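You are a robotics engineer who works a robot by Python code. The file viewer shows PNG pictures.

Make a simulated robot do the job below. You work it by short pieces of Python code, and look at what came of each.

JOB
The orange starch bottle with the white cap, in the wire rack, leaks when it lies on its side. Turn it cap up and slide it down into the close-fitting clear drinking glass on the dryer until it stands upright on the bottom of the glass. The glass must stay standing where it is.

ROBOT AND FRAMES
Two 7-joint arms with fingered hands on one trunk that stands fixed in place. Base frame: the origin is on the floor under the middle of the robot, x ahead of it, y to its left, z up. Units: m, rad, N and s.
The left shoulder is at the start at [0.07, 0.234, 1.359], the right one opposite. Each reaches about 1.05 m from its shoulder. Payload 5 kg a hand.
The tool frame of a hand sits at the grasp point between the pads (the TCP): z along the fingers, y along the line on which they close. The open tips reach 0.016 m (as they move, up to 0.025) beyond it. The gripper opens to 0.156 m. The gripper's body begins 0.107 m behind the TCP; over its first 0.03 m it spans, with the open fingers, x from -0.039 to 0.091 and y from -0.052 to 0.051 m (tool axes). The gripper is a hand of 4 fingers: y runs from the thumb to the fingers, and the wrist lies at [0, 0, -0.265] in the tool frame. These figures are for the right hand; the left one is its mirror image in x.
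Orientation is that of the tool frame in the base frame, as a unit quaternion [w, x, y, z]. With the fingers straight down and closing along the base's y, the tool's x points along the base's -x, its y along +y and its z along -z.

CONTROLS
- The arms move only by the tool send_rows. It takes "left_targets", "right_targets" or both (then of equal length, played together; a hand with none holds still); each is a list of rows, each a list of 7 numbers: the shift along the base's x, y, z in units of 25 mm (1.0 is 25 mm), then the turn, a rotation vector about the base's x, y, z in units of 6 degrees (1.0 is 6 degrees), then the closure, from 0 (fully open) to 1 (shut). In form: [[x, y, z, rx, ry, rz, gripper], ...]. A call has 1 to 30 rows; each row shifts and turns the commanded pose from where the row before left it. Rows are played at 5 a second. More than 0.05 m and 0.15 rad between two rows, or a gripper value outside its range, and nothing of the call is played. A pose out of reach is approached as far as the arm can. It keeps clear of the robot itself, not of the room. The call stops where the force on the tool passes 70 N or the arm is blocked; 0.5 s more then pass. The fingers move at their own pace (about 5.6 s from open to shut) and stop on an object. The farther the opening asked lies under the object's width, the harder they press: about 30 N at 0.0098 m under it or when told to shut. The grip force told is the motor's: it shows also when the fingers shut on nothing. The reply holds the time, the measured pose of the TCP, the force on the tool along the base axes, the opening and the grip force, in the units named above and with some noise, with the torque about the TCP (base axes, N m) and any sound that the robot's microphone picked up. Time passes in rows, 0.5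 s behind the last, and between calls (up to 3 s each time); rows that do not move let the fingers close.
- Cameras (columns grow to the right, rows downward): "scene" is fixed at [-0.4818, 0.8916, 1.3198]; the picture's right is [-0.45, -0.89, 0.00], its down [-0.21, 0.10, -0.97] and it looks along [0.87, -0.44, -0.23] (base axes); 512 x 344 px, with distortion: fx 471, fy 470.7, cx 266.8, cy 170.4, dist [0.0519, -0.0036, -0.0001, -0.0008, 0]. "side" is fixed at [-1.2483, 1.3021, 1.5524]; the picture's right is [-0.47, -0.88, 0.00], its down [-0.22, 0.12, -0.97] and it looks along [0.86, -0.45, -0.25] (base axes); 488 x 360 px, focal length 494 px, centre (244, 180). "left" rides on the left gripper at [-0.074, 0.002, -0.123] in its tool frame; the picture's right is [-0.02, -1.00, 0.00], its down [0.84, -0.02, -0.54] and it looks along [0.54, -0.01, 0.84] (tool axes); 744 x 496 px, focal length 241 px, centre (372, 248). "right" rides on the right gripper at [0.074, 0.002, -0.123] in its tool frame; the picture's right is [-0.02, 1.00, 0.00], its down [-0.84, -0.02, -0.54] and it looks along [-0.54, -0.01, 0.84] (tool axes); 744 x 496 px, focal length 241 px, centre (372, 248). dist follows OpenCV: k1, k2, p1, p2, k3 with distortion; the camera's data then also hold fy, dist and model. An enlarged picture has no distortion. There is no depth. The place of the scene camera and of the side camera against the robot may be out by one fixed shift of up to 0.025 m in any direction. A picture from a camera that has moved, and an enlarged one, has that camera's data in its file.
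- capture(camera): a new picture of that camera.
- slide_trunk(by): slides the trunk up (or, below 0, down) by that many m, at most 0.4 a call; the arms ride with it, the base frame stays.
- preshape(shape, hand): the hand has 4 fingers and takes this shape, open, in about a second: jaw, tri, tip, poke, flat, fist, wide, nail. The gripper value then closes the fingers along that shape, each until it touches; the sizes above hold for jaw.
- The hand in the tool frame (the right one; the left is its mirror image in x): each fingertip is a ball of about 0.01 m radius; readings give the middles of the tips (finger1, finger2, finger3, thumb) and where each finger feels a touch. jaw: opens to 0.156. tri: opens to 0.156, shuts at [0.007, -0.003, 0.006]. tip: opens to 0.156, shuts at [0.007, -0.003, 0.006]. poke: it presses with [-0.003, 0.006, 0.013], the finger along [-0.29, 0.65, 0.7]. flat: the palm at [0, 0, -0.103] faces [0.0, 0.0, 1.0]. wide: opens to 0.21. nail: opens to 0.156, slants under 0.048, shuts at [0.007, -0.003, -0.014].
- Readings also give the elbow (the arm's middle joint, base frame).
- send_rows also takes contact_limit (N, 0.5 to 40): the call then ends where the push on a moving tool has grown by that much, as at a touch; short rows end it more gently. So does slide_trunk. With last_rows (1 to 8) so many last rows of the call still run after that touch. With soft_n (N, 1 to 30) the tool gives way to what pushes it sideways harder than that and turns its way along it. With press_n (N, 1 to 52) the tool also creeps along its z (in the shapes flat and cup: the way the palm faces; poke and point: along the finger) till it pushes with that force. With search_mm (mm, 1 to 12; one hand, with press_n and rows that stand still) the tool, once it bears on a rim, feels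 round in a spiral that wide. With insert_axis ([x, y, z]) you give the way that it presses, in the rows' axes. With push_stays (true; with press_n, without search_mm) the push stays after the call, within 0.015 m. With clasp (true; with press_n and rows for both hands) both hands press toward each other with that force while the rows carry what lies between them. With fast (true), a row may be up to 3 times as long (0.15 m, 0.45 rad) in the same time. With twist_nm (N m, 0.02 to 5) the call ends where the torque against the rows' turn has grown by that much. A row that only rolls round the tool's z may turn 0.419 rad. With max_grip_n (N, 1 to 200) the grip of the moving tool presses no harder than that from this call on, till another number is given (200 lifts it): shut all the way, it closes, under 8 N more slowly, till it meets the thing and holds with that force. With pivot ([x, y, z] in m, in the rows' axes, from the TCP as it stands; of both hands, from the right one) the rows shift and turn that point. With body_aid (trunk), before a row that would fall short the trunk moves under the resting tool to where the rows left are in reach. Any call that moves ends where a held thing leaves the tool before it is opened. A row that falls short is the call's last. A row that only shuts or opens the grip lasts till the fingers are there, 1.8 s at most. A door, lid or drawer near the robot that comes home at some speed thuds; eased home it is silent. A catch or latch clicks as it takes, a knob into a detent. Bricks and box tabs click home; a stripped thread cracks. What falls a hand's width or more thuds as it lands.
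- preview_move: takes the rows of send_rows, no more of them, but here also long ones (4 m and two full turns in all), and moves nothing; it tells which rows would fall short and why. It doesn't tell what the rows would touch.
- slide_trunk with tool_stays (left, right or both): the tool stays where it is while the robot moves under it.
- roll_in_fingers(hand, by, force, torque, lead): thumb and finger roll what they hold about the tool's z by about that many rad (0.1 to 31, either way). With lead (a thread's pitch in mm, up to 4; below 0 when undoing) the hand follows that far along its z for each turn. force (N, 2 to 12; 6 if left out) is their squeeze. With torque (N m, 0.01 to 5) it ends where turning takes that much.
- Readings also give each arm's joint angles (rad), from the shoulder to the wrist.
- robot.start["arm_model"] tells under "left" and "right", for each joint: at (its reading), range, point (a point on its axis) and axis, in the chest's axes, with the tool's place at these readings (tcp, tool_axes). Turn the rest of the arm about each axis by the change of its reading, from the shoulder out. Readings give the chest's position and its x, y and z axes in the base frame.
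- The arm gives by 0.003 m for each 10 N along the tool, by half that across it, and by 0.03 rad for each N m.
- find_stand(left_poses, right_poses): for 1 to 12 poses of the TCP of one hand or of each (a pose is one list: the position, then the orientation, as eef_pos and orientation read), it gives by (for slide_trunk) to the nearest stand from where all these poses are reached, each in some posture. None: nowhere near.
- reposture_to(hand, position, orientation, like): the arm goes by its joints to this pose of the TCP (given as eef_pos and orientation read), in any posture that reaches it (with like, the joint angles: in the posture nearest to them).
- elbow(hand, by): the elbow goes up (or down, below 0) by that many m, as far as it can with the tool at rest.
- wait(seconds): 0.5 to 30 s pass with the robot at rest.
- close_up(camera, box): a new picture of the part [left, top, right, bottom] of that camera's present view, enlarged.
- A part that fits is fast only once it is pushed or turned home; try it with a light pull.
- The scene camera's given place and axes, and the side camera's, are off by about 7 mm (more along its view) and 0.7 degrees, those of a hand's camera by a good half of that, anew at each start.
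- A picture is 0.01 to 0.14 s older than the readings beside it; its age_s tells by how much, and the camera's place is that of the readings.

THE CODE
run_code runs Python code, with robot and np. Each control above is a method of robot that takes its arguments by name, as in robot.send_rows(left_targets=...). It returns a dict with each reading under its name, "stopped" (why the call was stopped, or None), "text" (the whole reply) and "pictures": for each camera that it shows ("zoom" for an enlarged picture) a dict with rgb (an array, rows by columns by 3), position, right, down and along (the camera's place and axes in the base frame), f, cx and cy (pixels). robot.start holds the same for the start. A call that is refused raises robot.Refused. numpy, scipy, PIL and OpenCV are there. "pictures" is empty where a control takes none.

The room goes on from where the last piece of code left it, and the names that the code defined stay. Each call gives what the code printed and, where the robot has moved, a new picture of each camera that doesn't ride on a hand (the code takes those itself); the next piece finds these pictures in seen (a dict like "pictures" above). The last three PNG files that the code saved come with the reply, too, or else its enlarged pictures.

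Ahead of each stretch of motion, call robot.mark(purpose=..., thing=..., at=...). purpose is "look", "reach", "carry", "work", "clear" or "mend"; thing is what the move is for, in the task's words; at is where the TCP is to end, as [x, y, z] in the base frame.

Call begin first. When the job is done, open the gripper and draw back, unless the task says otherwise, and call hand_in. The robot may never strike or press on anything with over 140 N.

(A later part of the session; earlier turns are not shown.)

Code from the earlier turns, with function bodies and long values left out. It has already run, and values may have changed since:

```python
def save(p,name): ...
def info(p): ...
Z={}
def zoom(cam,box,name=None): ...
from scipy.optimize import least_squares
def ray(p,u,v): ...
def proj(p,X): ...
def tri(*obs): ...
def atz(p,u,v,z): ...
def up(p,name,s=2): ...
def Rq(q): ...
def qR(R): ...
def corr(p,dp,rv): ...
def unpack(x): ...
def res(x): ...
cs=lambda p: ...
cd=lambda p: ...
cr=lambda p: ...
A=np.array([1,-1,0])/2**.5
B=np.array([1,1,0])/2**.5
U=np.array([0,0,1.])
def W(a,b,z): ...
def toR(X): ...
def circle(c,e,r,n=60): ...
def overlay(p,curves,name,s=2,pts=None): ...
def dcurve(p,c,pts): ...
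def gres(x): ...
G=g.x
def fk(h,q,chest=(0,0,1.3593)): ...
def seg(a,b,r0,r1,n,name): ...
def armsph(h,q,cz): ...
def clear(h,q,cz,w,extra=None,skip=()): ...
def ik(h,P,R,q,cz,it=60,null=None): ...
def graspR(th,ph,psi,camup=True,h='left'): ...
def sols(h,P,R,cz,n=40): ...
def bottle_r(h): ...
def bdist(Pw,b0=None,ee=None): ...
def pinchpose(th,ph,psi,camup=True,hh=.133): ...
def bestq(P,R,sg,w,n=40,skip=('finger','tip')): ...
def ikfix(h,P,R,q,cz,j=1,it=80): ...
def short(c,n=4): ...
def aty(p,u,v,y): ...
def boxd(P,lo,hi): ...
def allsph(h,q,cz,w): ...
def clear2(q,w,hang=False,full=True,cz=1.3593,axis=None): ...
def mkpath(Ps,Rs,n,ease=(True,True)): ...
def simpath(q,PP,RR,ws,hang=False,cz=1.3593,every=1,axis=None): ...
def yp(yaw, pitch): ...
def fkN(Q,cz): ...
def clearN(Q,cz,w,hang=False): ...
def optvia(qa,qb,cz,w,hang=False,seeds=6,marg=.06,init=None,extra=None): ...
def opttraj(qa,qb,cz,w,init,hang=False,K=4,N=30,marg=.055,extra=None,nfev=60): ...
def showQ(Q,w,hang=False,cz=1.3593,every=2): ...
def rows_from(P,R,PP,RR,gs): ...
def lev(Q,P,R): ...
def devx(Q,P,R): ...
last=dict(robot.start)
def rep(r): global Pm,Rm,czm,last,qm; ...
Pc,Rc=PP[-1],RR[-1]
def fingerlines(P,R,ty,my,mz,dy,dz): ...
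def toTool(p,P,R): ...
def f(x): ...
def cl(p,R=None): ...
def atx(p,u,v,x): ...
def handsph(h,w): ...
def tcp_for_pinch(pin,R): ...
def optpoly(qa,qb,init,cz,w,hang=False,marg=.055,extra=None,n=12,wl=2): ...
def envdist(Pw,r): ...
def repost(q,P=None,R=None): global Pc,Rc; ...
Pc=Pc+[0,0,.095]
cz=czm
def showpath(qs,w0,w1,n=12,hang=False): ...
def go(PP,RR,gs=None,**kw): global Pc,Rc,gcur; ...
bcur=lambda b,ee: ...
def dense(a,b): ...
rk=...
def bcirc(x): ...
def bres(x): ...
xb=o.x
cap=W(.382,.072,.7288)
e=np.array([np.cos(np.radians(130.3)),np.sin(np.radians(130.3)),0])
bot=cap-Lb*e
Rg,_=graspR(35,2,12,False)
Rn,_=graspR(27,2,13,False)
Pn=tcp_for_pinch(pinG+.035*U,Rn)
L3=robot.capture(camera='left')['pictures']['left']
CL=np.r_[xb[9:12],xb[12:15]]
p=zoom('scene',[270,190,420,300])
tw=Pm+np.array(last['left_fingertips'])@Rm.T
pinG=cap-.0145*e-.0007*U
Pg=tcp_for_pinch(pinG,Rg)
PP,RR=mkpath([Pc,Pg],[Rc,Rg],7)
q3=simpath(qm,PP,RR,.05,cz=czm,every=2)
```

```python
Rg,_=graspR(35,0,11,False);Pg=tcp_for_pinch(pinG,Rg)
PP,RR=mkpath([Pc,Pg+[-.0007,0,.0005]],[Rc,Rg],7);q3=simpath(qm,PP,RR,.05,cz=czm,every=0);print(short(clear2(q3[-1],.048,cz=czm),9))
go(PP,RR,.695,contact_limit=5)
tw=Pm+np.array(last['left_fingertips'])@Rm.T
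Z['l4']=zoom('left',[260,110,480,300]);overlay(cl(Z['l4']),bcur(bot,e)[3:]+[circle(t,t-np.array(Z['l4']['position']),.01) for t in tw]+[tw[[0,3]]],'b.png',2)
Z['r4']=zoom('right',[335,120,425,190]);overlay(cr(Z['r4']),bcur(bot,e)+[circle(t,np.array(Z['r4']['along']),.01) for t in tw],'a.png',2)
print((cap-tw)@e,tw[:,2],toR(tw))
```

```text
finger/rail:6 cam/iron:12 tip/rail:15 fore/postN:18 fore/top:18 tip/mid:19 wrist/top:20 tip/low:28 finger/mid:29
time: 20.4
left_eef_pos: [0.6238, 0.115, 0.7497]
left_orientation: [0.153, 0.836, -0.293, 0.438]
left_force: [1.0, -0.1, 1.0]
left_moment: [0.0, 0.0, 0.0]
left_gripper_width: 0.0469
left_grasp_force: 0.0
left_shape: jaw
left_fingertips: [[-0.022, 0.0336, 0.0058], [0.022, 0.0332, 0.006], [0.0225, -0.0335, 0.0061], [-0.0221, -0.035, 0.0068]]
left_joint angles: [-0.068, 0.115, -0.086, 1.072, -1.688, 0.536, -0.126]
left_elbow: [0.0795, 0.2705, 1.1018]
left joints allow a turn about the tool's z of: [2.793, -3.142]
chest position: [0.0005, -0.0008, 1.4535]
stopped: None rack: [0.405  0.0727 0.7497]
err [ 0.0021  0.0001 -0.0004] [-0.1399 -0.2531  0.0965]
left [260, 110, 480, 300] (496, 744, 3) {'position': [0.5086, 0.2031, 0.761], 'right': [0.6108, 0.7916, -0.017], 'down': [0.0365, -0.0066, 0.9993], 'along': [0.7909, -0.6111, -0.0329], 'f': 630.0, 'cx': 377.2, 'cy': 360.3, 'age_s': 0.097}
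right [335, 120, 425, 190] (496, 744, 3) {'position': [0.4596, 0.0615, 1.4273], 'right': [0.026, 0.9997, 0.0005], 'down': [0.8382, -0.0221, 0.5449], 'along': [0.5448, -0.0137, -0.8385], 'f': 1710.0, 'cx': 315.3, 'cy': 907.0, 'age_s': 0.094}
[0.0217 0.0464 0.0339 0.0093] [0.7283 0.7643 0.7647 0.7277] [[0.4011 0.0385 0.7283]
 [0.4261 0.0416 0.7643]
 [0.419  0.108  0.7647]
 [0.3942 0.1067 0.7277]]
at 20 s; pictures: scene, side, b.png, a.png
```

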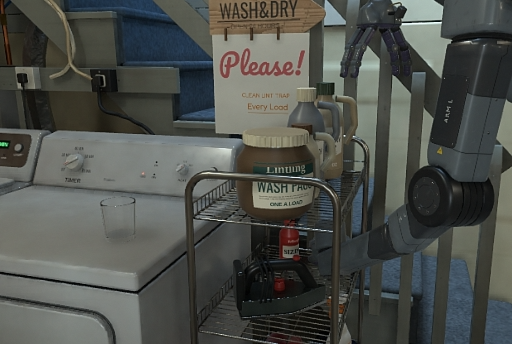

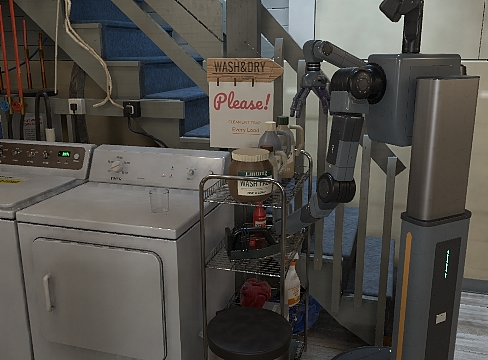

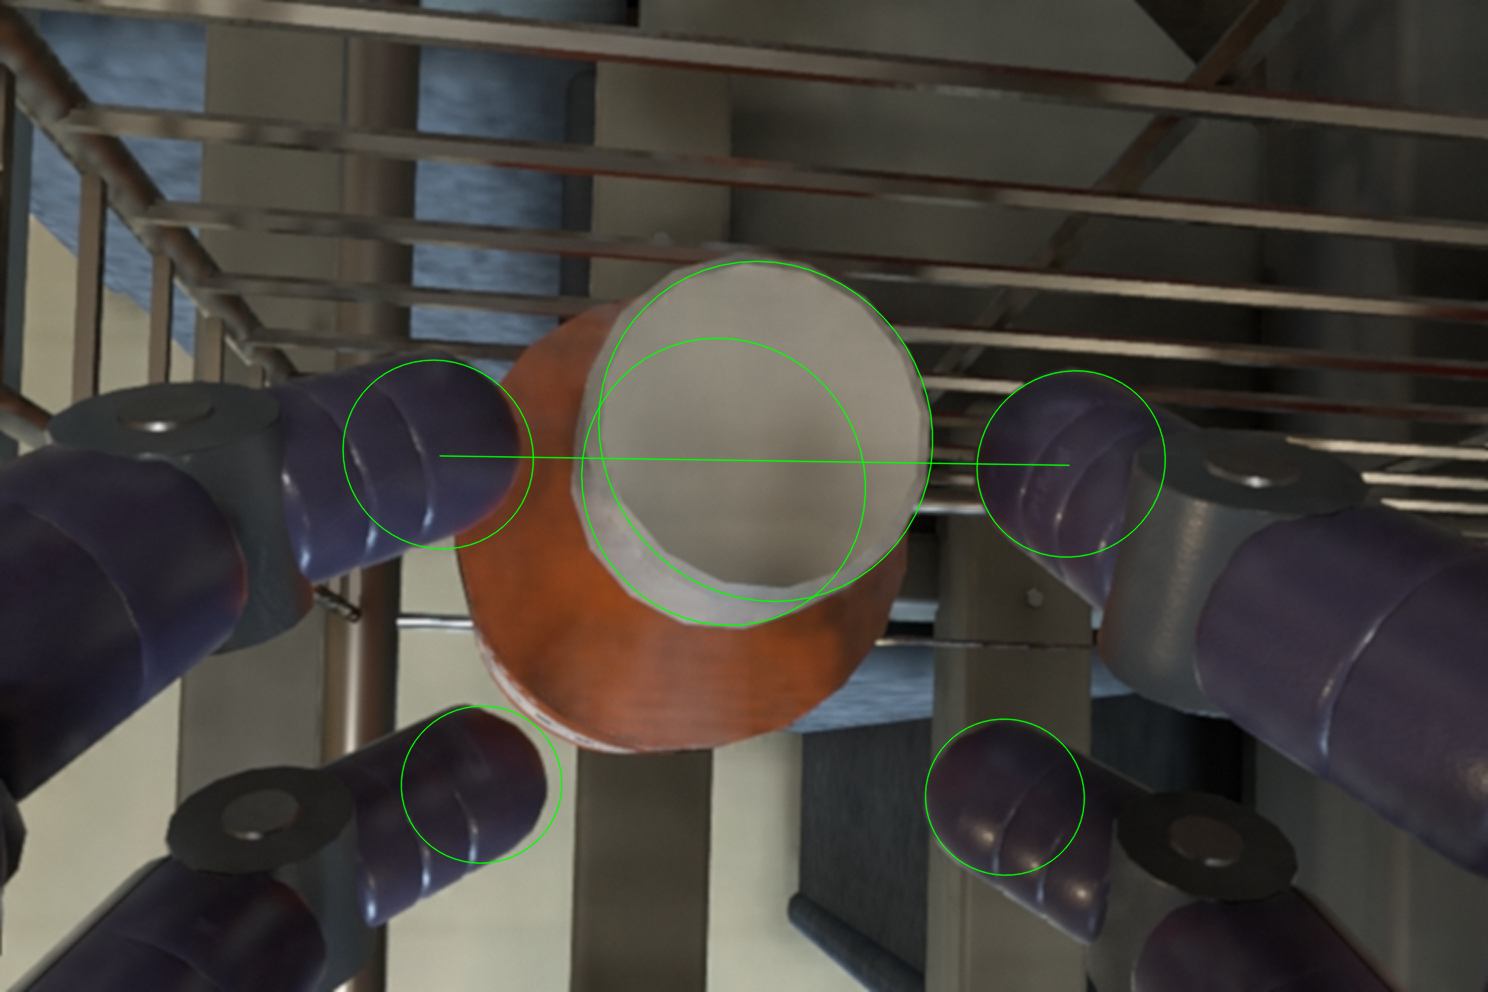

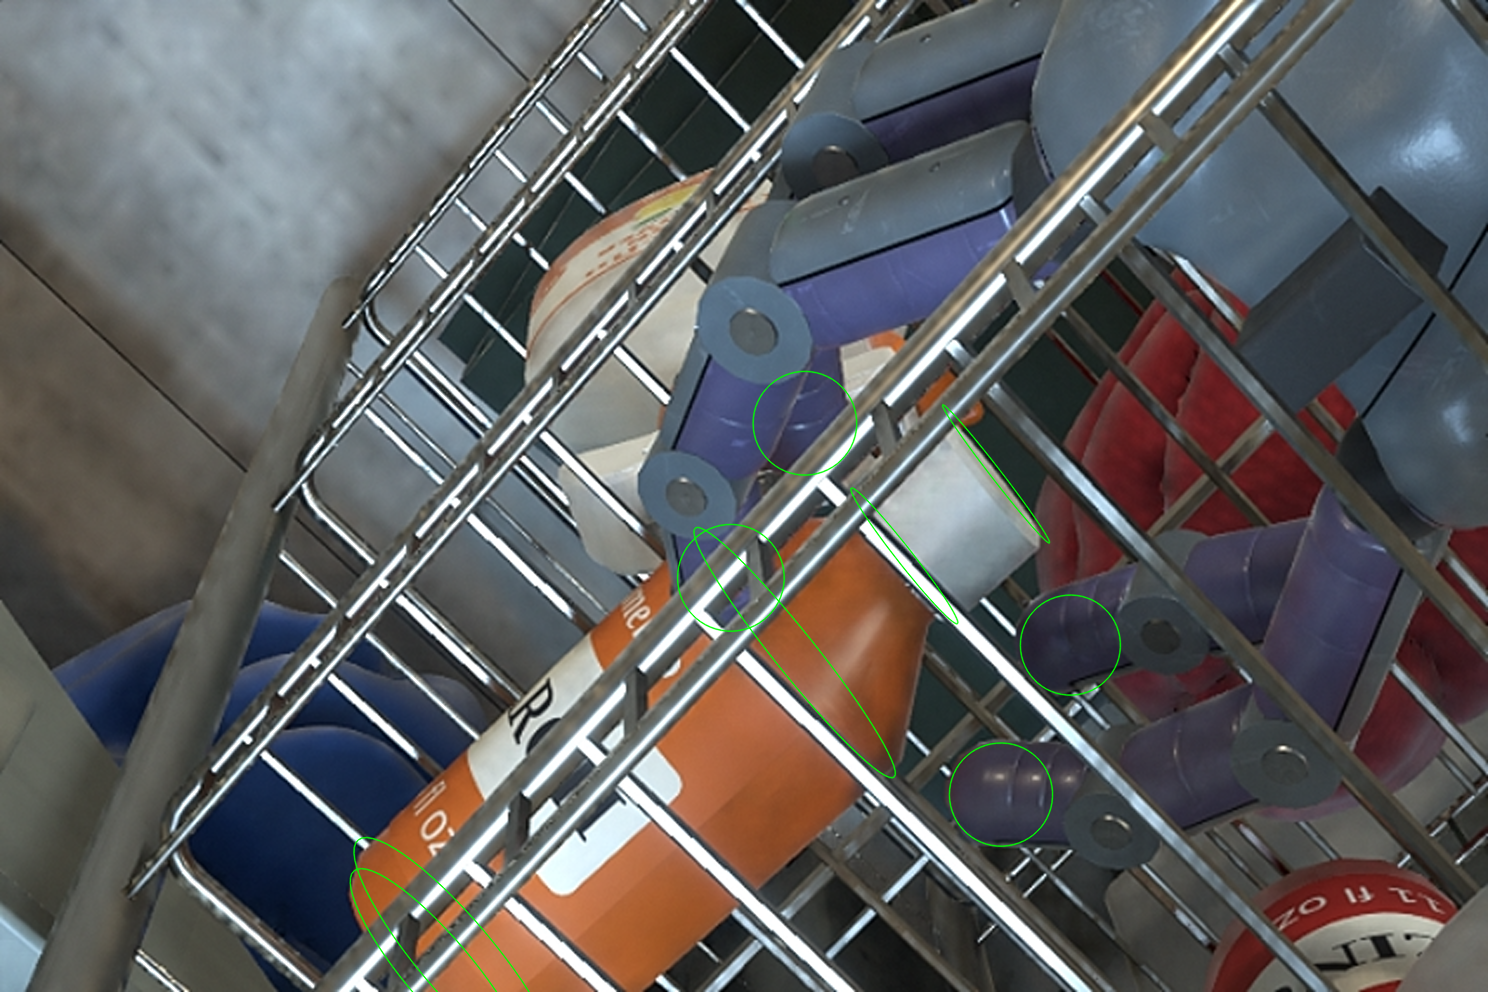

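```python
go(np.array([Pc]*3),np.array([Rc]*3),[.89]*3)
def look(tag,box=[260,110,480,300]):
    global tw
    tw=Pm+np.array(last['left_fingertips'])@Rm.T
    Z['l'+tag]=p=zoom('left',box);overlay(cl(p),[circle(t,t-np.array(p['position']),.01) for t in tw]+[tw[[0,3]]],'b.png',2)
look('5')
Z['r5']=zoom('right',[335,120,425,190]);overlay(cr(Z['r5']),bcur(bot,e)+[circle(t,np.array(Z['r5']['along']),.01) for t in tw],'a.png',2)
```

```text
time: 22.1
left_eef_pos: [0.6238, 0.115, 0.7502]
left_orientation: [0.152, 0.836, -0.293, 0.438]
left_force: [0.3, -0.1, 1.9]
left_mean force: [0.14, -0.05, 1.24]
left_moment: [0.04, 0.01, -0.01]
left_gripper_width: 0.0231
left_grasp_force: 12.6
left_shape: jaw
left_fingertips: [[-0.0227, 0.0241, 0.0062], [0.0221, 0.0101, 0.0017], [0.0221, -0.0091, 0.0021], [-0.0221, -0.0222, 0.0069]]
left_touch: [[-0.0209, 0.0169, 0.0067], -, -, [-0.0226, -0.0158, 0.0064]]
left_joint angles: [-0.068, 0.115, -0.086, 1.073, -1.688, 0.536, -0.126]
left_elbow: [0.0795, 0.2705, 1.1018]
left joints allow a turn about the tool's z of: [2.793, -3.142]
chest position: [0.0003, -0.0008, 1.4535]
stopped: None rack: [0.405  0.0727 0.7502]
err [0.0021 0.0001 0.0001] [-0.044  -0.2869  0.1465]
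left [260, 110, 480, 300] (496, 744, 3) {'position': [0.5086, 0.2032, 0.7615], 'right': [0.6111, 0.7914, -0.0165], 'down': [0.0358, -0.0068, 0.9994], 'along': [0.7907, -0.6113, -0.0325], 'f': 630.0, 'cx': 377.2, 'cy': 360.3, 'age_s': 0.105}
right [335, 120, 425, 190] (496, 744, 3) {'position': [0.4593, 0.0615, 1.4274], 'right': [0.0259, 0.9997, 0.0006], 'down': [0.8381, -0.0221, 0.5451], 'along': [0.5449, -0.0136, -0.8384], 'f': 1710.0, 'cx': 315.3, 'cy': 907.0, 'age_s': 0.102}
at 22 s; pictures: scene, side, b.png, a.png
```

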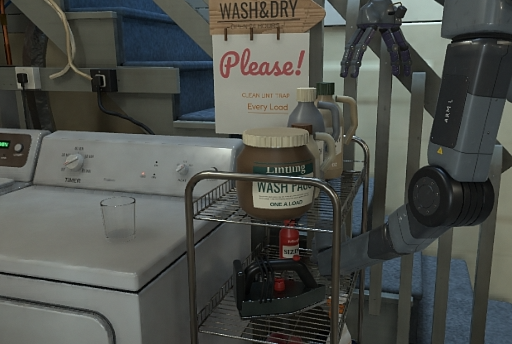

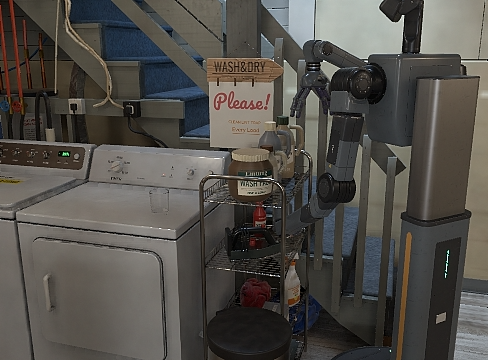

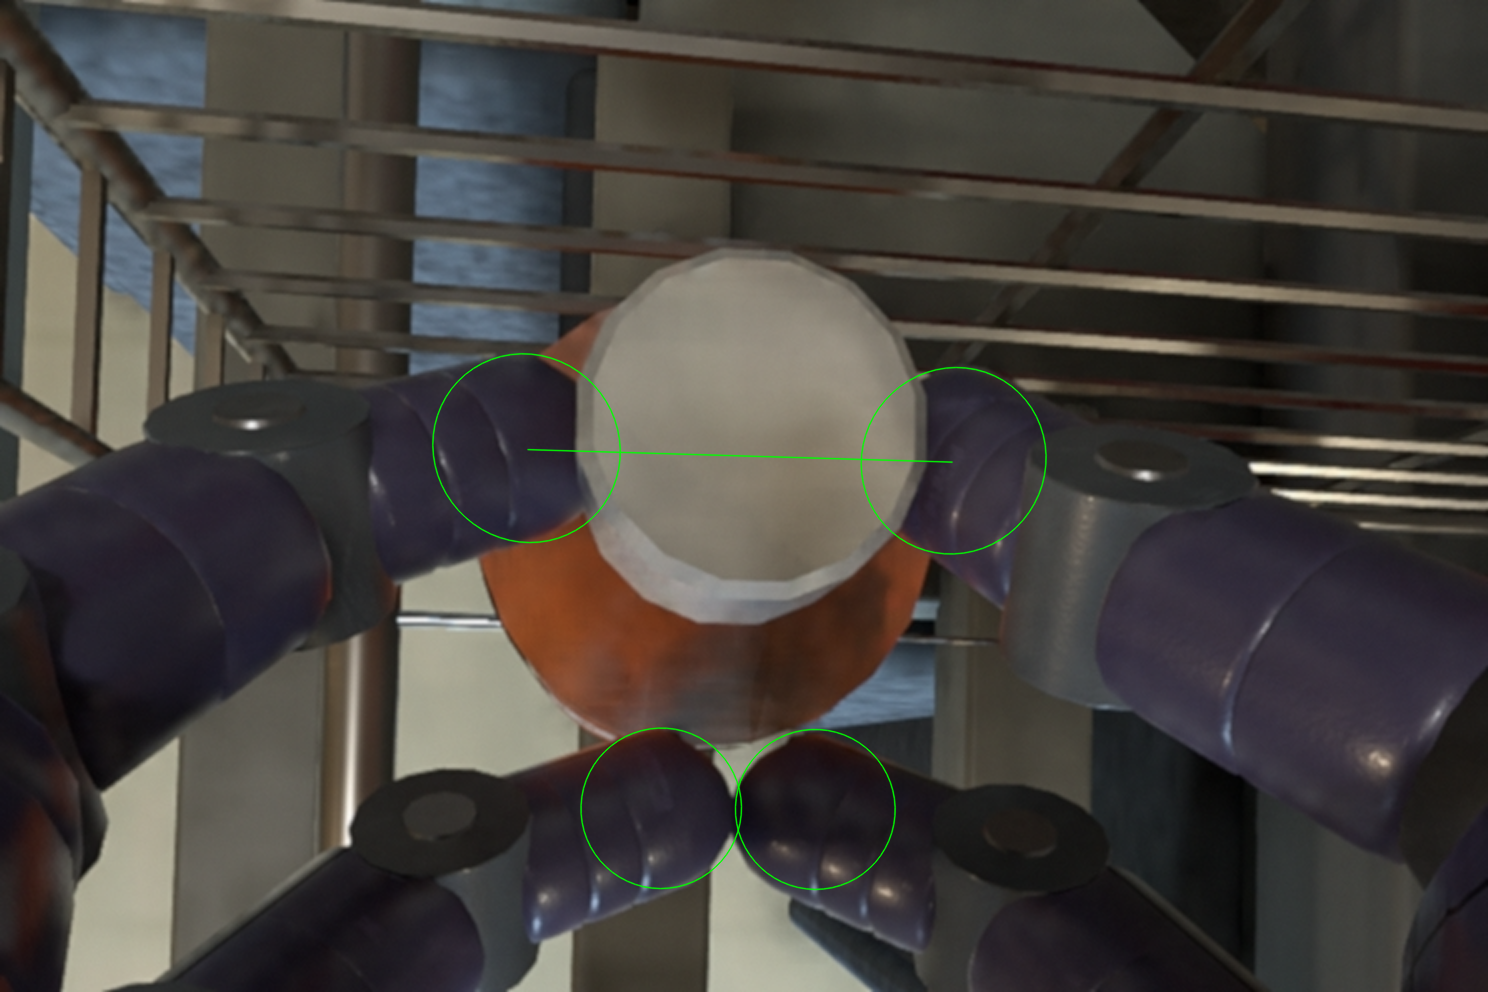

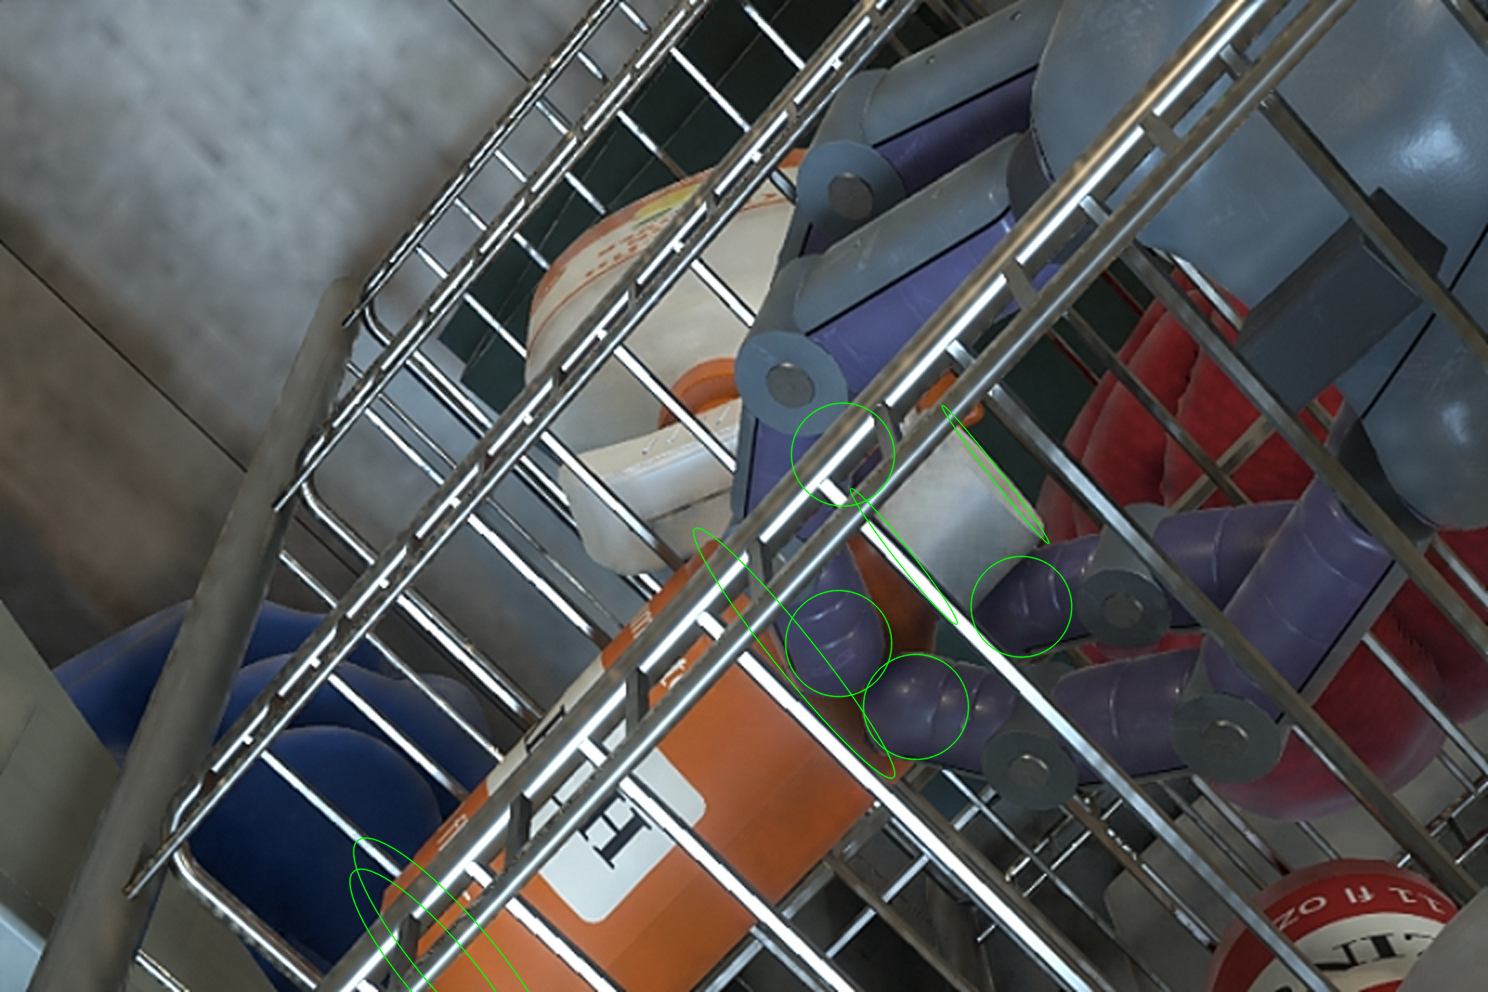

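```python
pin0=Pc+Rc@np.array([-.022,0,.006]);hd0=np.degrees(np.arctan2(Rc[1,2],Rc[0,2]));print(toR(pin0),hd0)
R1_=yp(hd0+1,23);pin1=pin0+.055*U+.004*A
R2_=yp(hd0+3,2);pin2=W(.41,.06,.888)
R3_=yp(hd0-5,2);pin3=W(.39,-.10,.895)
PP,RR=mkpath([Pc,tcp_for_pinch(pin1,R1_)],[Rc,R1_],8);q1=simpath(qm,PP,RR,.027,cz=czm,every=3)
PP2,RR2=mkpath([PP[-1],tcp_for_pinch(pin2,R2_)],[R1_,R2_],10);q2=simpath(q1[-1],PP2,RR2,.027,cz=czm,every=3)
PP3,RR3=mkpath([PP2[-1],tcp_for_pinch(pin3,R3_)],[R2_,R3_],10);q3=simpath(q2[-1],PP3,RR3,.027,True,cz=czm,every=3)
```

```text
[0.396  0.0703 0.7286] -38.7
0 1 [0.404 0.071 0.753] [-0.07  0.11 -0.08  1.08 -1.68  0.54 -0.13] el [0.08 0.27 1.1 ] cam/iron:13 finger/rail:14 wrist/top:20
3 1 [0.403 0.071 0.778] [-0.11  0.08 -0.03  1.12 -1.57  0.58 -0.27] el [0.06 0.26 1.1 ] wrist/top:16 cam/iron:21 wrist/jar:28
6 1 [0.403 0.071 0.803] [-0.15  0.04  0.01  1.16 -1.48  0.62 -0.38] el [0.05 0.25 1.1 ] wrist/top:13 wrist/jar:25 cam/iron:30
7 1 [0.403 0.071 0.806] [-0.15  0.03  0.02  1.17 -1.47  0.63 -0.39] el [0.05 0.24 1.1 ] wrist/top:12 wrist/jar:25 cam/iron:31
0 1 [0.403 0.07  0.81 ] [-0.15  0.02  0.03  1.17 -1.46  0.64 -0.41] el [0.05 0.24 1.1 ] wrist/top:12 wrist/jar:24 cam/iron:33
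3 1 [0.404 0.067 0.843] [-0.19 -0.03  0.07  1.22 -1.36  0.7  -0.52] el [0.04 0.23 1.1 ] wrist/top:8 wrist/jar:23 wrist/jugs:46
6 1 [0.404 0.062 0.888] [-0.22 -0.1   0.12  1.27 -1.26  0.8  -0.64] el [0.03 0.2  1.1 ] wrist/top:4 wrist/jar:24 palm/top:29
9 1 [0.405 0.059 0.91 ] [-0.22 -0.13  0.14  1.29 -1.21  0.85 -0.69] el [0.02 0.19 1.11] wrist/top:3 palm/top:16 wrist/jar:25
0 1 [0.404 0.053 0.91 ] [-0.23 -0.13  0.13  1.3  -1.21  0.85 -0.69] el [0.02 0.19 1.11] wrist/top:2 palm/top:16 finger/top:27
3 1 [0.398 0.002 0.913] [-0.33 -0.16  0.1   1.38 -1.23  0.86 -0.7 ] el [-0.01  0.18  1.11] wrist/top:5 bottle/rail:8 elbow/chest:11
6 1 [ 0.389 -0.066  0.916] [-0.46 -0.19  0.04  1.46 -1.26  0.89 -0.73] el [-0.05  0.17  1.13] elbow/chest:-31 fore0/chest:-3 finger/top:24
9 1 [ 0.385 -0.1    0.917] [-0.51 -0.2   0.01  1.5  -1.28  0.9  -0.75] el [-0.07  0.16  1.14] elbow/chest:-49 fore0/chest:-15 finger/top:40
at 22 s; pictures: none, as the robot has not moved
```

```python
def pitch_for(zp,zw=.900):
    from scipy.optimize import brentq
    return np.degrees(brentq(lambda p:zp+.022*np.cos(p)+.271*np.sin(p)-zw,-1,1.2))
robot.mark(purpose='carry',thing='orange starch bottle',at=[float(G[0]),float(G[1]),1.08])
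pin1=pin0+.06*U+.004*A;R1_=yp(hd0,pitch_for(pin1[2]))
PP,RR=mkpath([Pc,tcp_for_pinch(pin1,R1_)],[Rc,R1_],9)
PP=np.vstack([Pc[None],PP]);RR=np.concatenate([Rc[None],RR])
go(PP,RR,1.0)
look('6',[220,40,520,300])
Z['r6']=zoom('right',[335,120,425,190]);up(Z['r6'],'a.png',1)
Z['s6']=zoom('scene',[300,225,380,290]);up(Z['s6'],'c.png',2)
```

```text
time: 24.5
left_eef_pos: [0.6191, 0.1151, 0.8118]
left_orientation: [0.191, 0.771, -0.271, 0.543]
left_force: [0.5, 0.7, -3.0]
left_moment: [0.09, 0.1, -0.01]
left_gripper_width: 0.0216
left_grasp_force: 30.4
left_shape: jaw
left_fingertips: [[-0.0227, 0.0241, 0.0062], [0.0217, 0.0063, 0.0016], [0.0213, -0.005, 0.0009], [-0.023, -0.0212, 0.0064]]
left_touch: [[-0.0223, 0.0175, 0.0063], -, -, [-0.023, -0.0149, 0.0065]]
left_joint angles: [-0.14, 0.014, 0.045, 1.134, -1.391, 0.693, -0.496]
left_elbow: [0.0533, 0.2393, 1.1011]
left joints allow a turn about the tool's z of: [2.443, -5.061]
chest position: [0.0007, -0.0007, 1.4535]
stopped: None rack: [0.4016 0.0694 0.8118]
err [-0.0008 -0.0007  0.0005] [ 0.0759  0.1145 -0.041 ]
left [220, 40, 520, 300] (496, 744, 3) {'position': [0.5101, 0.2034, 0.7827], 'right': [0.6205, 0.7839, -0.0224], 'down': [-0.1685, 0.1611, 0.9724], 'along': [0.7659, -0.5997, 0.2321], 'f': 460.4, 'cx': 375.8, 'cy': 396.8, 'age_s': 0.083}
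right [335, 120, 425, 190] (496, 744, 3) {'position': [0.4597, 0.0617, 1.4273], 'right': [0.0259, 0.9997, 0.0005], 'down': [0.8383, -0.022, 0.5448], 'along': [0.5446, -0.0137, -0.8386], 'f': 1710.0, 'cx': 315.3, 'cy': 907.0, 'age_s': 0.08}
scene [300, 225, 380, 290] (346, 512, 3) {'position': [-0.4818, 0.8916, 1.3198], 'right': [-0.4506, -0.8927, 0.0], 'down': [-0.2079, 0.1049, -0.9725], 'along': [0.8682, -0.4382, -0.2329], 'f': 2512.2, 'cx': -133.3, 'cy': -290.7, 'age_s': 0.104}
at 25 s; pictures: scene, side, b.png, a.png, c.png
```

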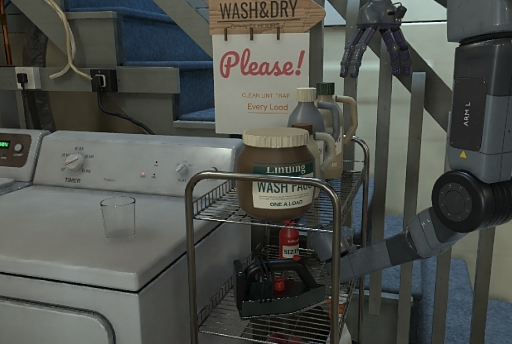

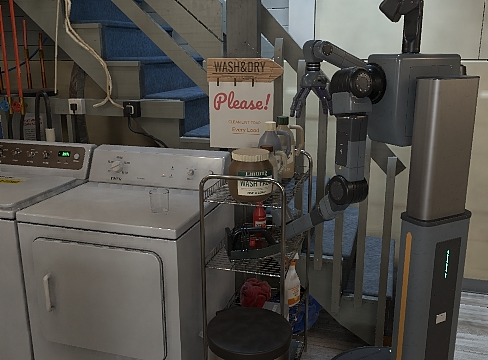

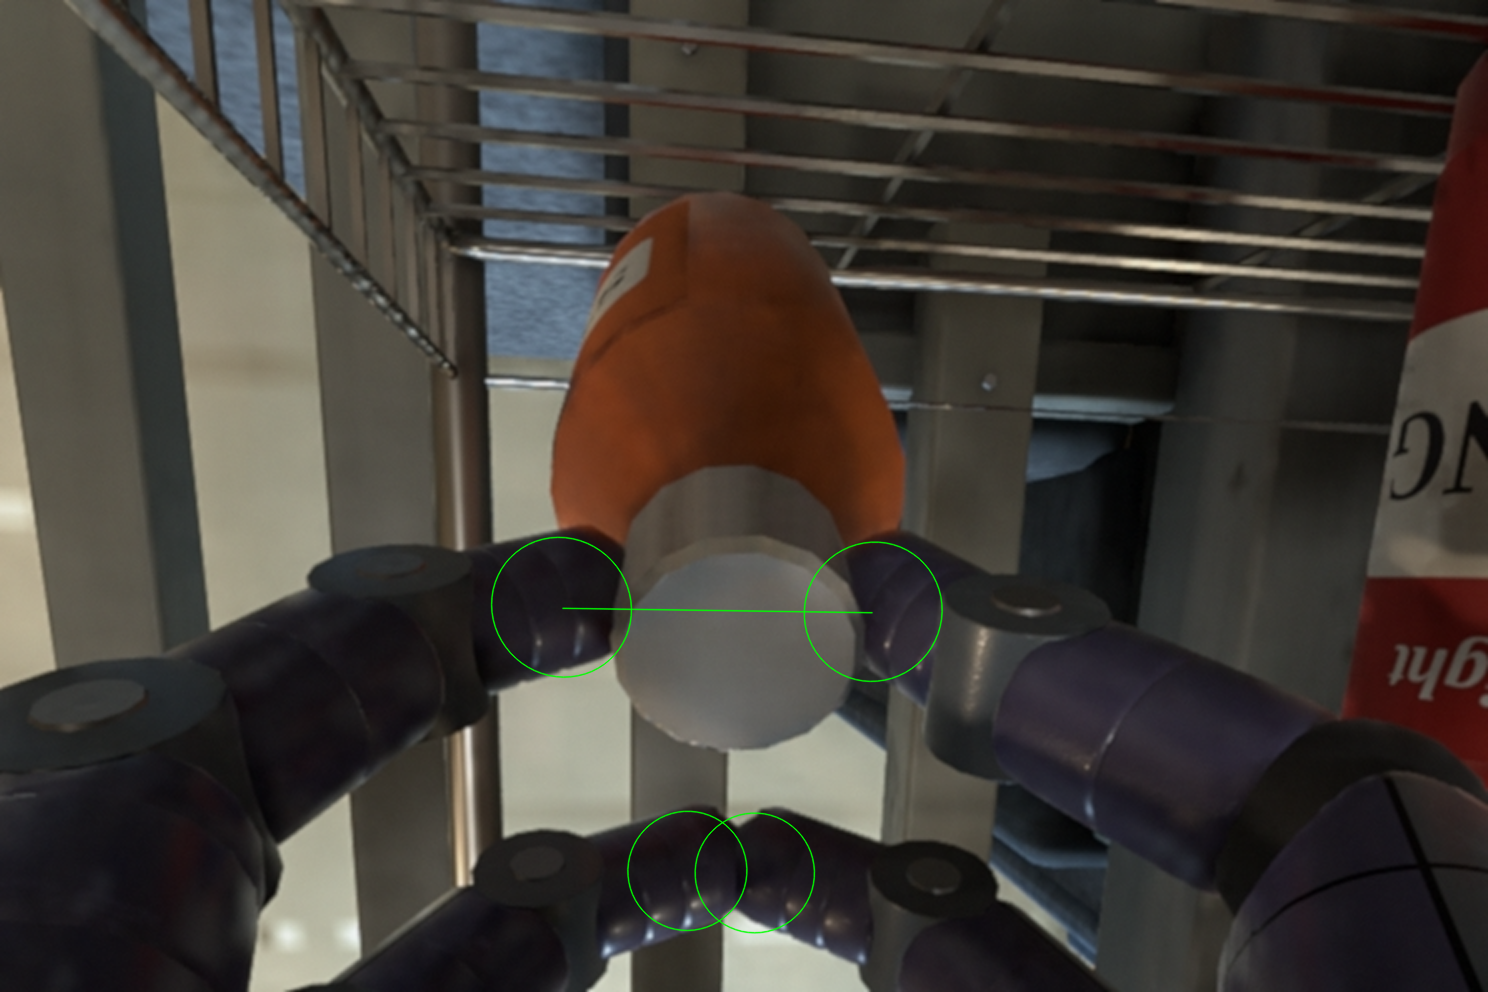

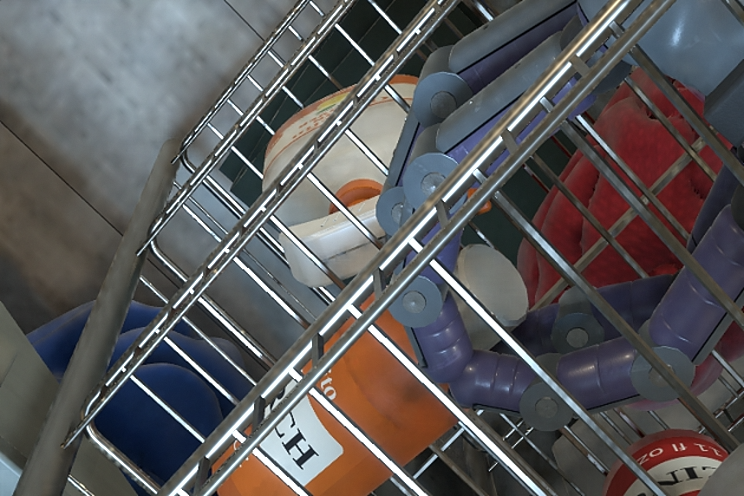

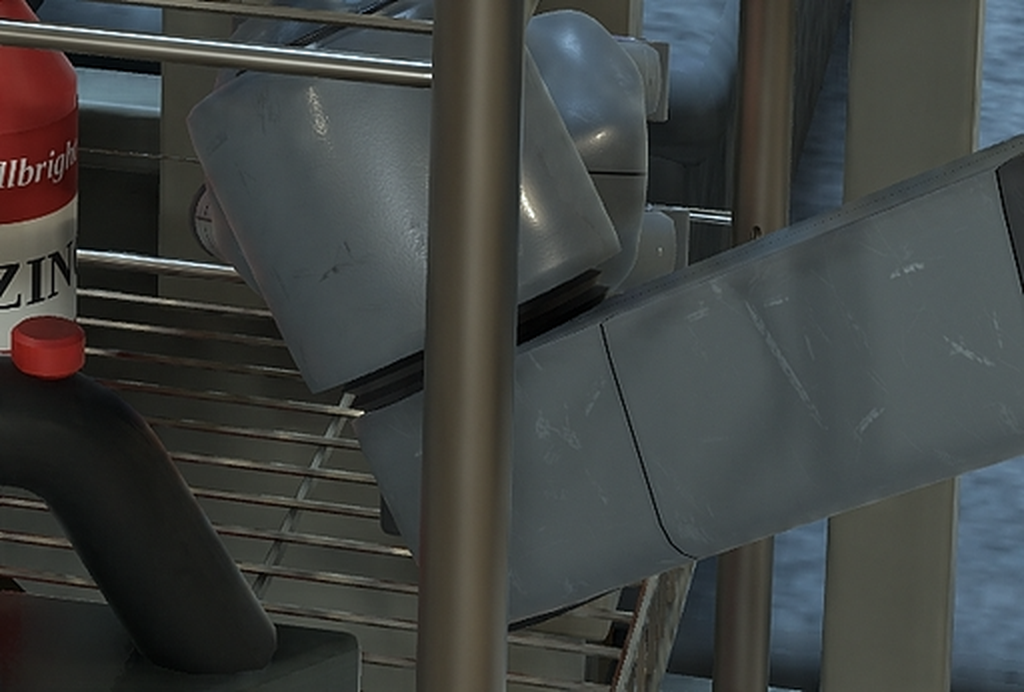

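```python
def bc(c,ee): return {'top':circle(c,ee,.0152),'cham':circle(c-.0015*ee,ee,.0165),'low':circle(c-.023*ee,ee,.0165),'sh':circle(c-.051*ee,ee,.031),'bt':circle(c-.143*ee,ee,.031)}
def fitb(views,c0,e0):
    u=np.cross(e0,[.3,.5,.1]);u/=np.linalg.norm(u);w=np.cross(e0,u)
    def un(x):
        ee=e0+x[3]*u+x[4]*w;return c0+x[:3],ee/np.linalg.norm(ee)
    def rs(x):
        cc=bc(*un(x));return np.concatenate([dcurve(p,cc[k],np.array(v)/s) for p,s,ob in views for k,v in ob.items()])
    o=least_squares(rs,np.zeros(5),x_scale=[.001]*3+[.01]*2);c,ee=un(o.x)
    pin=tw[[0,3]];d=c-pin;off=d.mean(0)-ee*(d.mean(0)@ee)
    print('rms',np.sqrt(np.mean(o.fun**2)),'cap',c,'axis',ee,'tilt from vertical',np.degrees(np.arccos(ee[2])),'\ntips below cap top',d@ee,'offaxis(tool)',Rm.T@off,'axis tool',Rm.T@ee)
    return c,ee
ob={'top':[(735,552),(790,560),(835,590),(853,630),(850,680),(820,725),(780,745),(735,750),(685,742),(640,715),(618,660),(618,620),(640,583),(685,558)],'low':[(735,466),(775,468),(810,490),(832,520),(690,468),(660,488),(632,520)],'bt':[(715,193),(680,198),(750,198)],'sh':[(552,480),(905,480)]}
e0=e*np.cos(.5)+U*np.sin(.5)
c,ee=fitb([(cl(Z['l6']),2,ob)],tw[[0,3]].mean(0)+.014*e0,e0)
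overlay(cl(Z['l6']),list(bc(c,ee).values()),'a.png',1);overlay(cr(Z['r6']),list(bc(c,ee).values()),'b.png',1)
```

```text
rms 1.4166134933284436 cap [0.6045 0.1289 0.7935] axis [-0.6659  0.5889  0.4579] tilt from vertical 62.74775494936233 
tips below cap top [0.0196 0.0179] offaxis(tool) [-0.0036 -0.0023 -0.0004] axis tool [ 0.1321 -0.0425 -0.9903]
at 25 s; pictures: a.png, b.png
```

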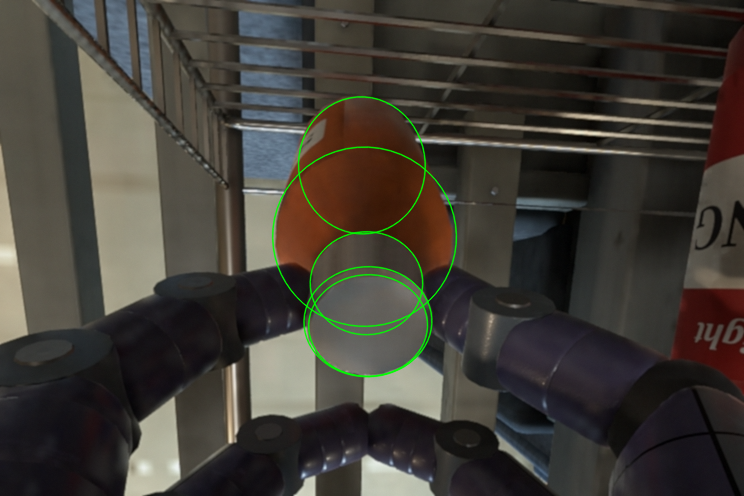

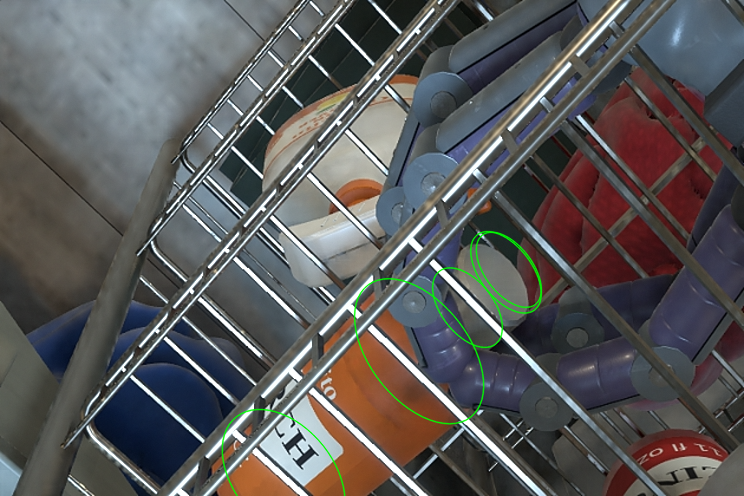

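```python
pin2=W(.405,.06,.882);R2_=yp(hd0-3,pitch_for(pin2[2],.905))
PP,RR=mkpath([Pc,tcp_for_pinch(pin2,R2_)],[Rc,R2_],11);q2=simpath(qm,PP,RR,.027,cz=czm,every=3)
go(PP,RR,1.0)
look('7',[200,0,540,290])
Z['r7']=zoom('right',[325,135,425,215]);up(Z['r7'],'a.png',1)
```

```text
0 1 [0.402 0.07  0.814] [-0.14  0.01  0.05  1.14 -1.38  0.7  -0.5 ] el [0.05 0.24 1.1 ] wrist/top:22 cam/iron:28 wrist/jar:32
3 1 [0.401 0.067 0.84 ] [-0.16 -0.01  0.08  1.16 -1.32  0.78 -0.57] el [0.05 0.23 1.1 ] wrist/top:20 wrist/jar:30 cam/iron:38
6 1 [0.4   0.063 0.875] [-0.17 -0.04  0.11  1.18 -1.24  0.88 -0.64] el [0.04 0.22 1.1 ] wrist/top:18 wrist/jar:28 palm/top:42
9 1 [0.399 0.06  0.901] [-0.17 -0.06  0.13  1.19 -1.18  0.96 -0.68] el [0.04 0.22 1.1 ] wrist/top:17 wrist/jar:27 palm/top:28
10 1 [0.399 0.06  0.904] [-0.17 -0.06  0.13  1.19 -1.18  0.96 -0.69] el [0.04 0.22 1.1 ] wrist/top:17 palm/top:26 wrist/jar:27
time: 27.2
left_eef_pos: [0.609, 0.1102, 0.9035]
left_orientation: [0.251, 0.664, -0.249, 0.659]
left_force: [0.2, -0.2, -3.2]
left_moment: [0.06, 0.1, 0.01]
left_gripper_width: 0.0214
left_grasp_force: 30.4
left_shape: jaw
left_fingertips: [[-0.0217, 0.0199, 0.004], [0.0217, 0.0063, 0.0016], [0.0213, -0.005, 0.0009], [-0.0226, -0.0185, 0.0048]]
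left_touch: [[-0.0225, 0.0177, 0.0049], -, -, [-0.0221, -0.0148, 0.0049]]
left_joint angles: [-0.173, -0.068, 0.134, 1.201, -1.189, 0.963, -0.681]
left_elbow: [0.0441, 0.2151, 1.1028]
left joints allow a turn about the tool's z of: [2.269, -4.712]
chest position: [0.0007, -0.0006, 1.4531]
stopped: None rack: [0.398  0.0588 0.9035]
err [-0.0014  0.0002 -0.0005] [-0.1475  0.278   0.2945]
left [200, 0, 540, 290] (496, 744, 3) {'position': [0.5166, 0.1912, 0.8323], 'right': [0.66, 0.7507, -0.0281], 'down': [-0.3909, 0.3751, 0.8406], 'along': [0.6416, -0.5438, 0.541], 'f': 412.8, 'cx': 375.4, 'cy': 424.2, 'age_s': 0.079}
right [325, 135, 425, 215] (496, 744, 3) {'position': [0.4598, 0.0617, 1.4273], 'right': [0.026, 0.9997, 0.0005], 'down': [0.8383, -0.022, 0.5448], 'along': [0.5446, -0.0137, -0.8386], 'f': 1496.3, 'cx': 353.4, 'cy': 700.6, 'age_s': 0.109}
at 27 s; pictures: scene, side, b.png, a.png
```

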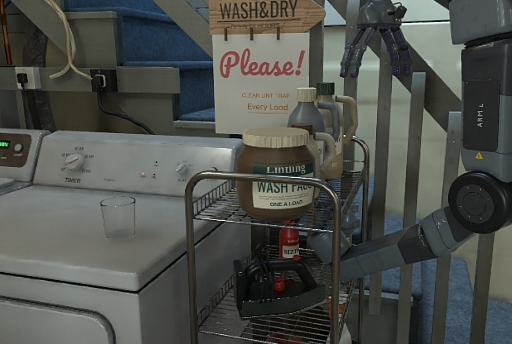

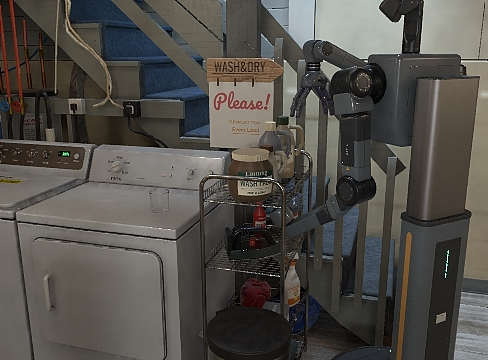

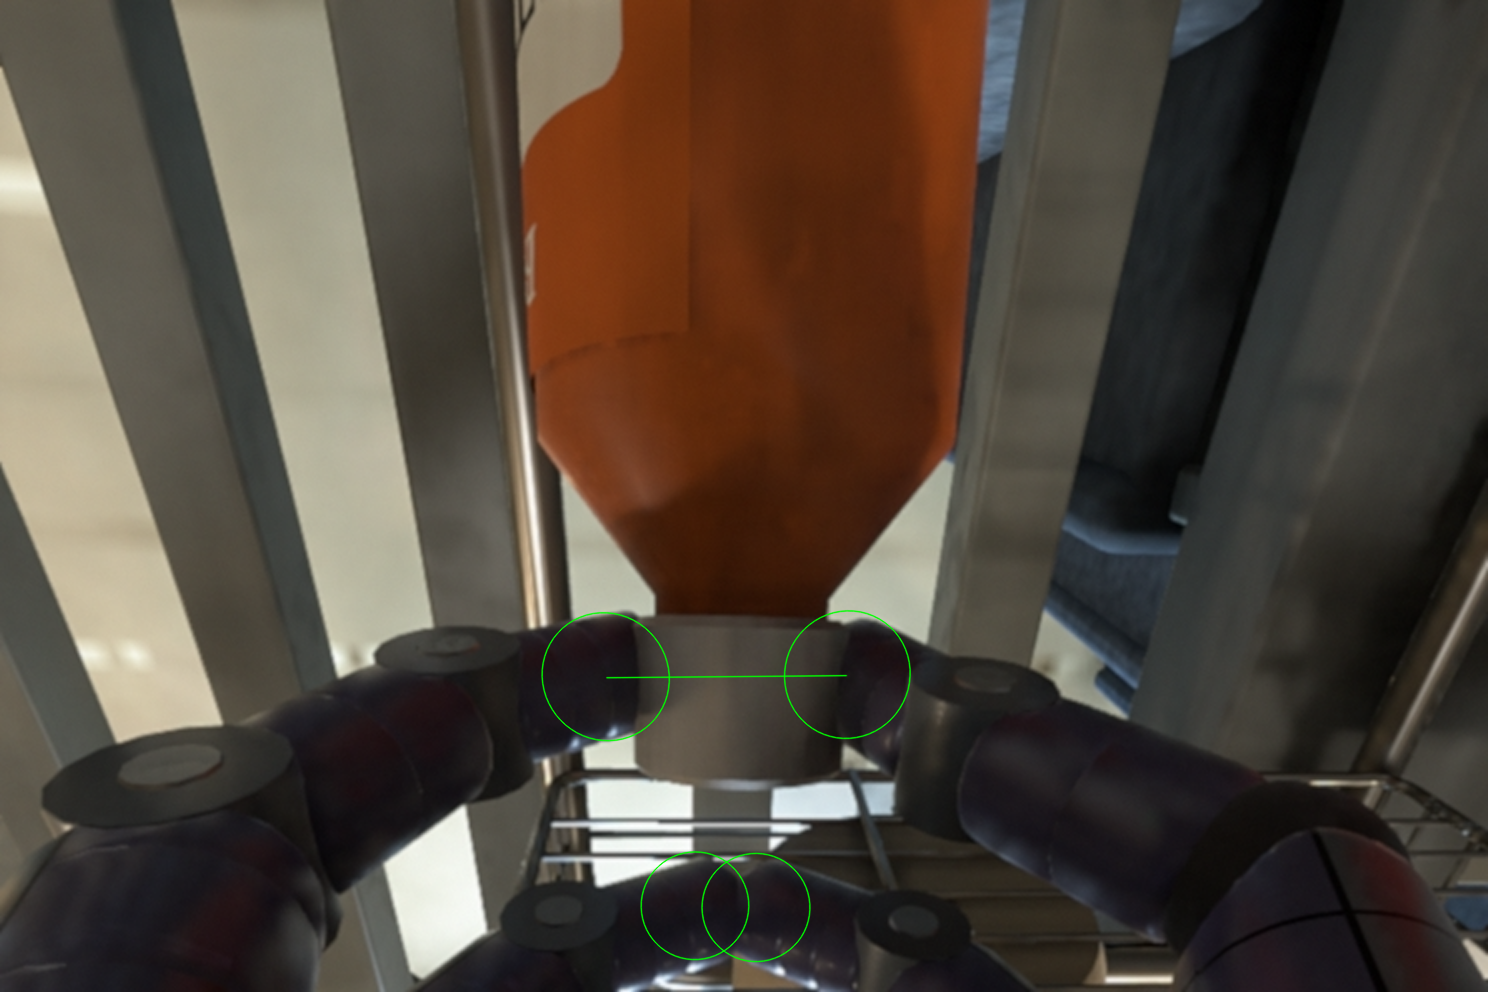

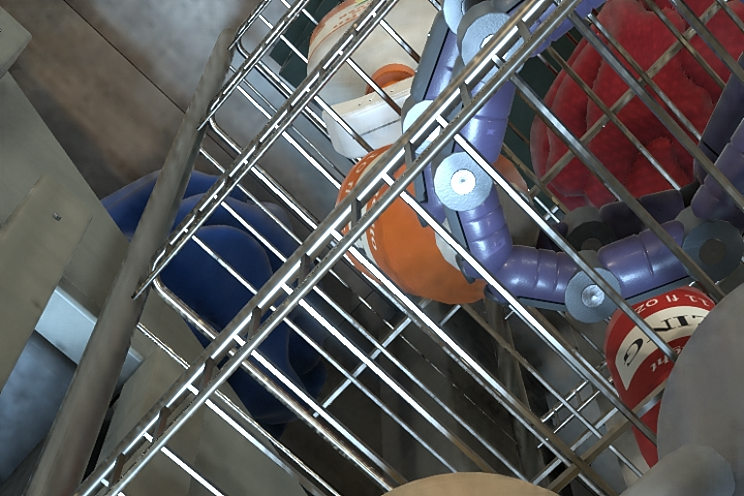

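```python
ob={'cham':[(637,757),(665,776),(700,783),(740,785),(790,783),(820,776),(840,762)],'low':[(637,618),(700,615),(760,617),(846,624)],'sh':[(538,436),(955,446),(690,331),(620,338),(570,353)]}
e0=np.array([-.25,.22,.94])
c,ee=fitb([(cl(Z['l7']),2,ob)],tw[[0,3]].mean(0)+.014*e0,e0/np.linalg.norm(e0))
overlay(cl(Z['l7']),list(bc(c,ee).values()),'a.png',1);overlay(cr(Z['r7']),list(bc(c,ee).values()),'b.png',1)
print(circle(c-.148*ee,ee,.03)[:,2].min(),toR(c-.148*ee))
```

```text
rms 2.0768796474383797 cap [0.6035 0.1168 0.8931] axis [-0.2822  0.2484  0.9267] tilt from vertical 22.080511838524572 
tips below cap top [0.015  0.0163] offaxis(tool) [-0.0028 -0.0022 -0.0069] axis tool [ 0.9245  0.0051 -0.3811]
0.7446346242869466 [0.4449 0.0631 0.7559]
at 27 s; pictures: a.png, b.png
```

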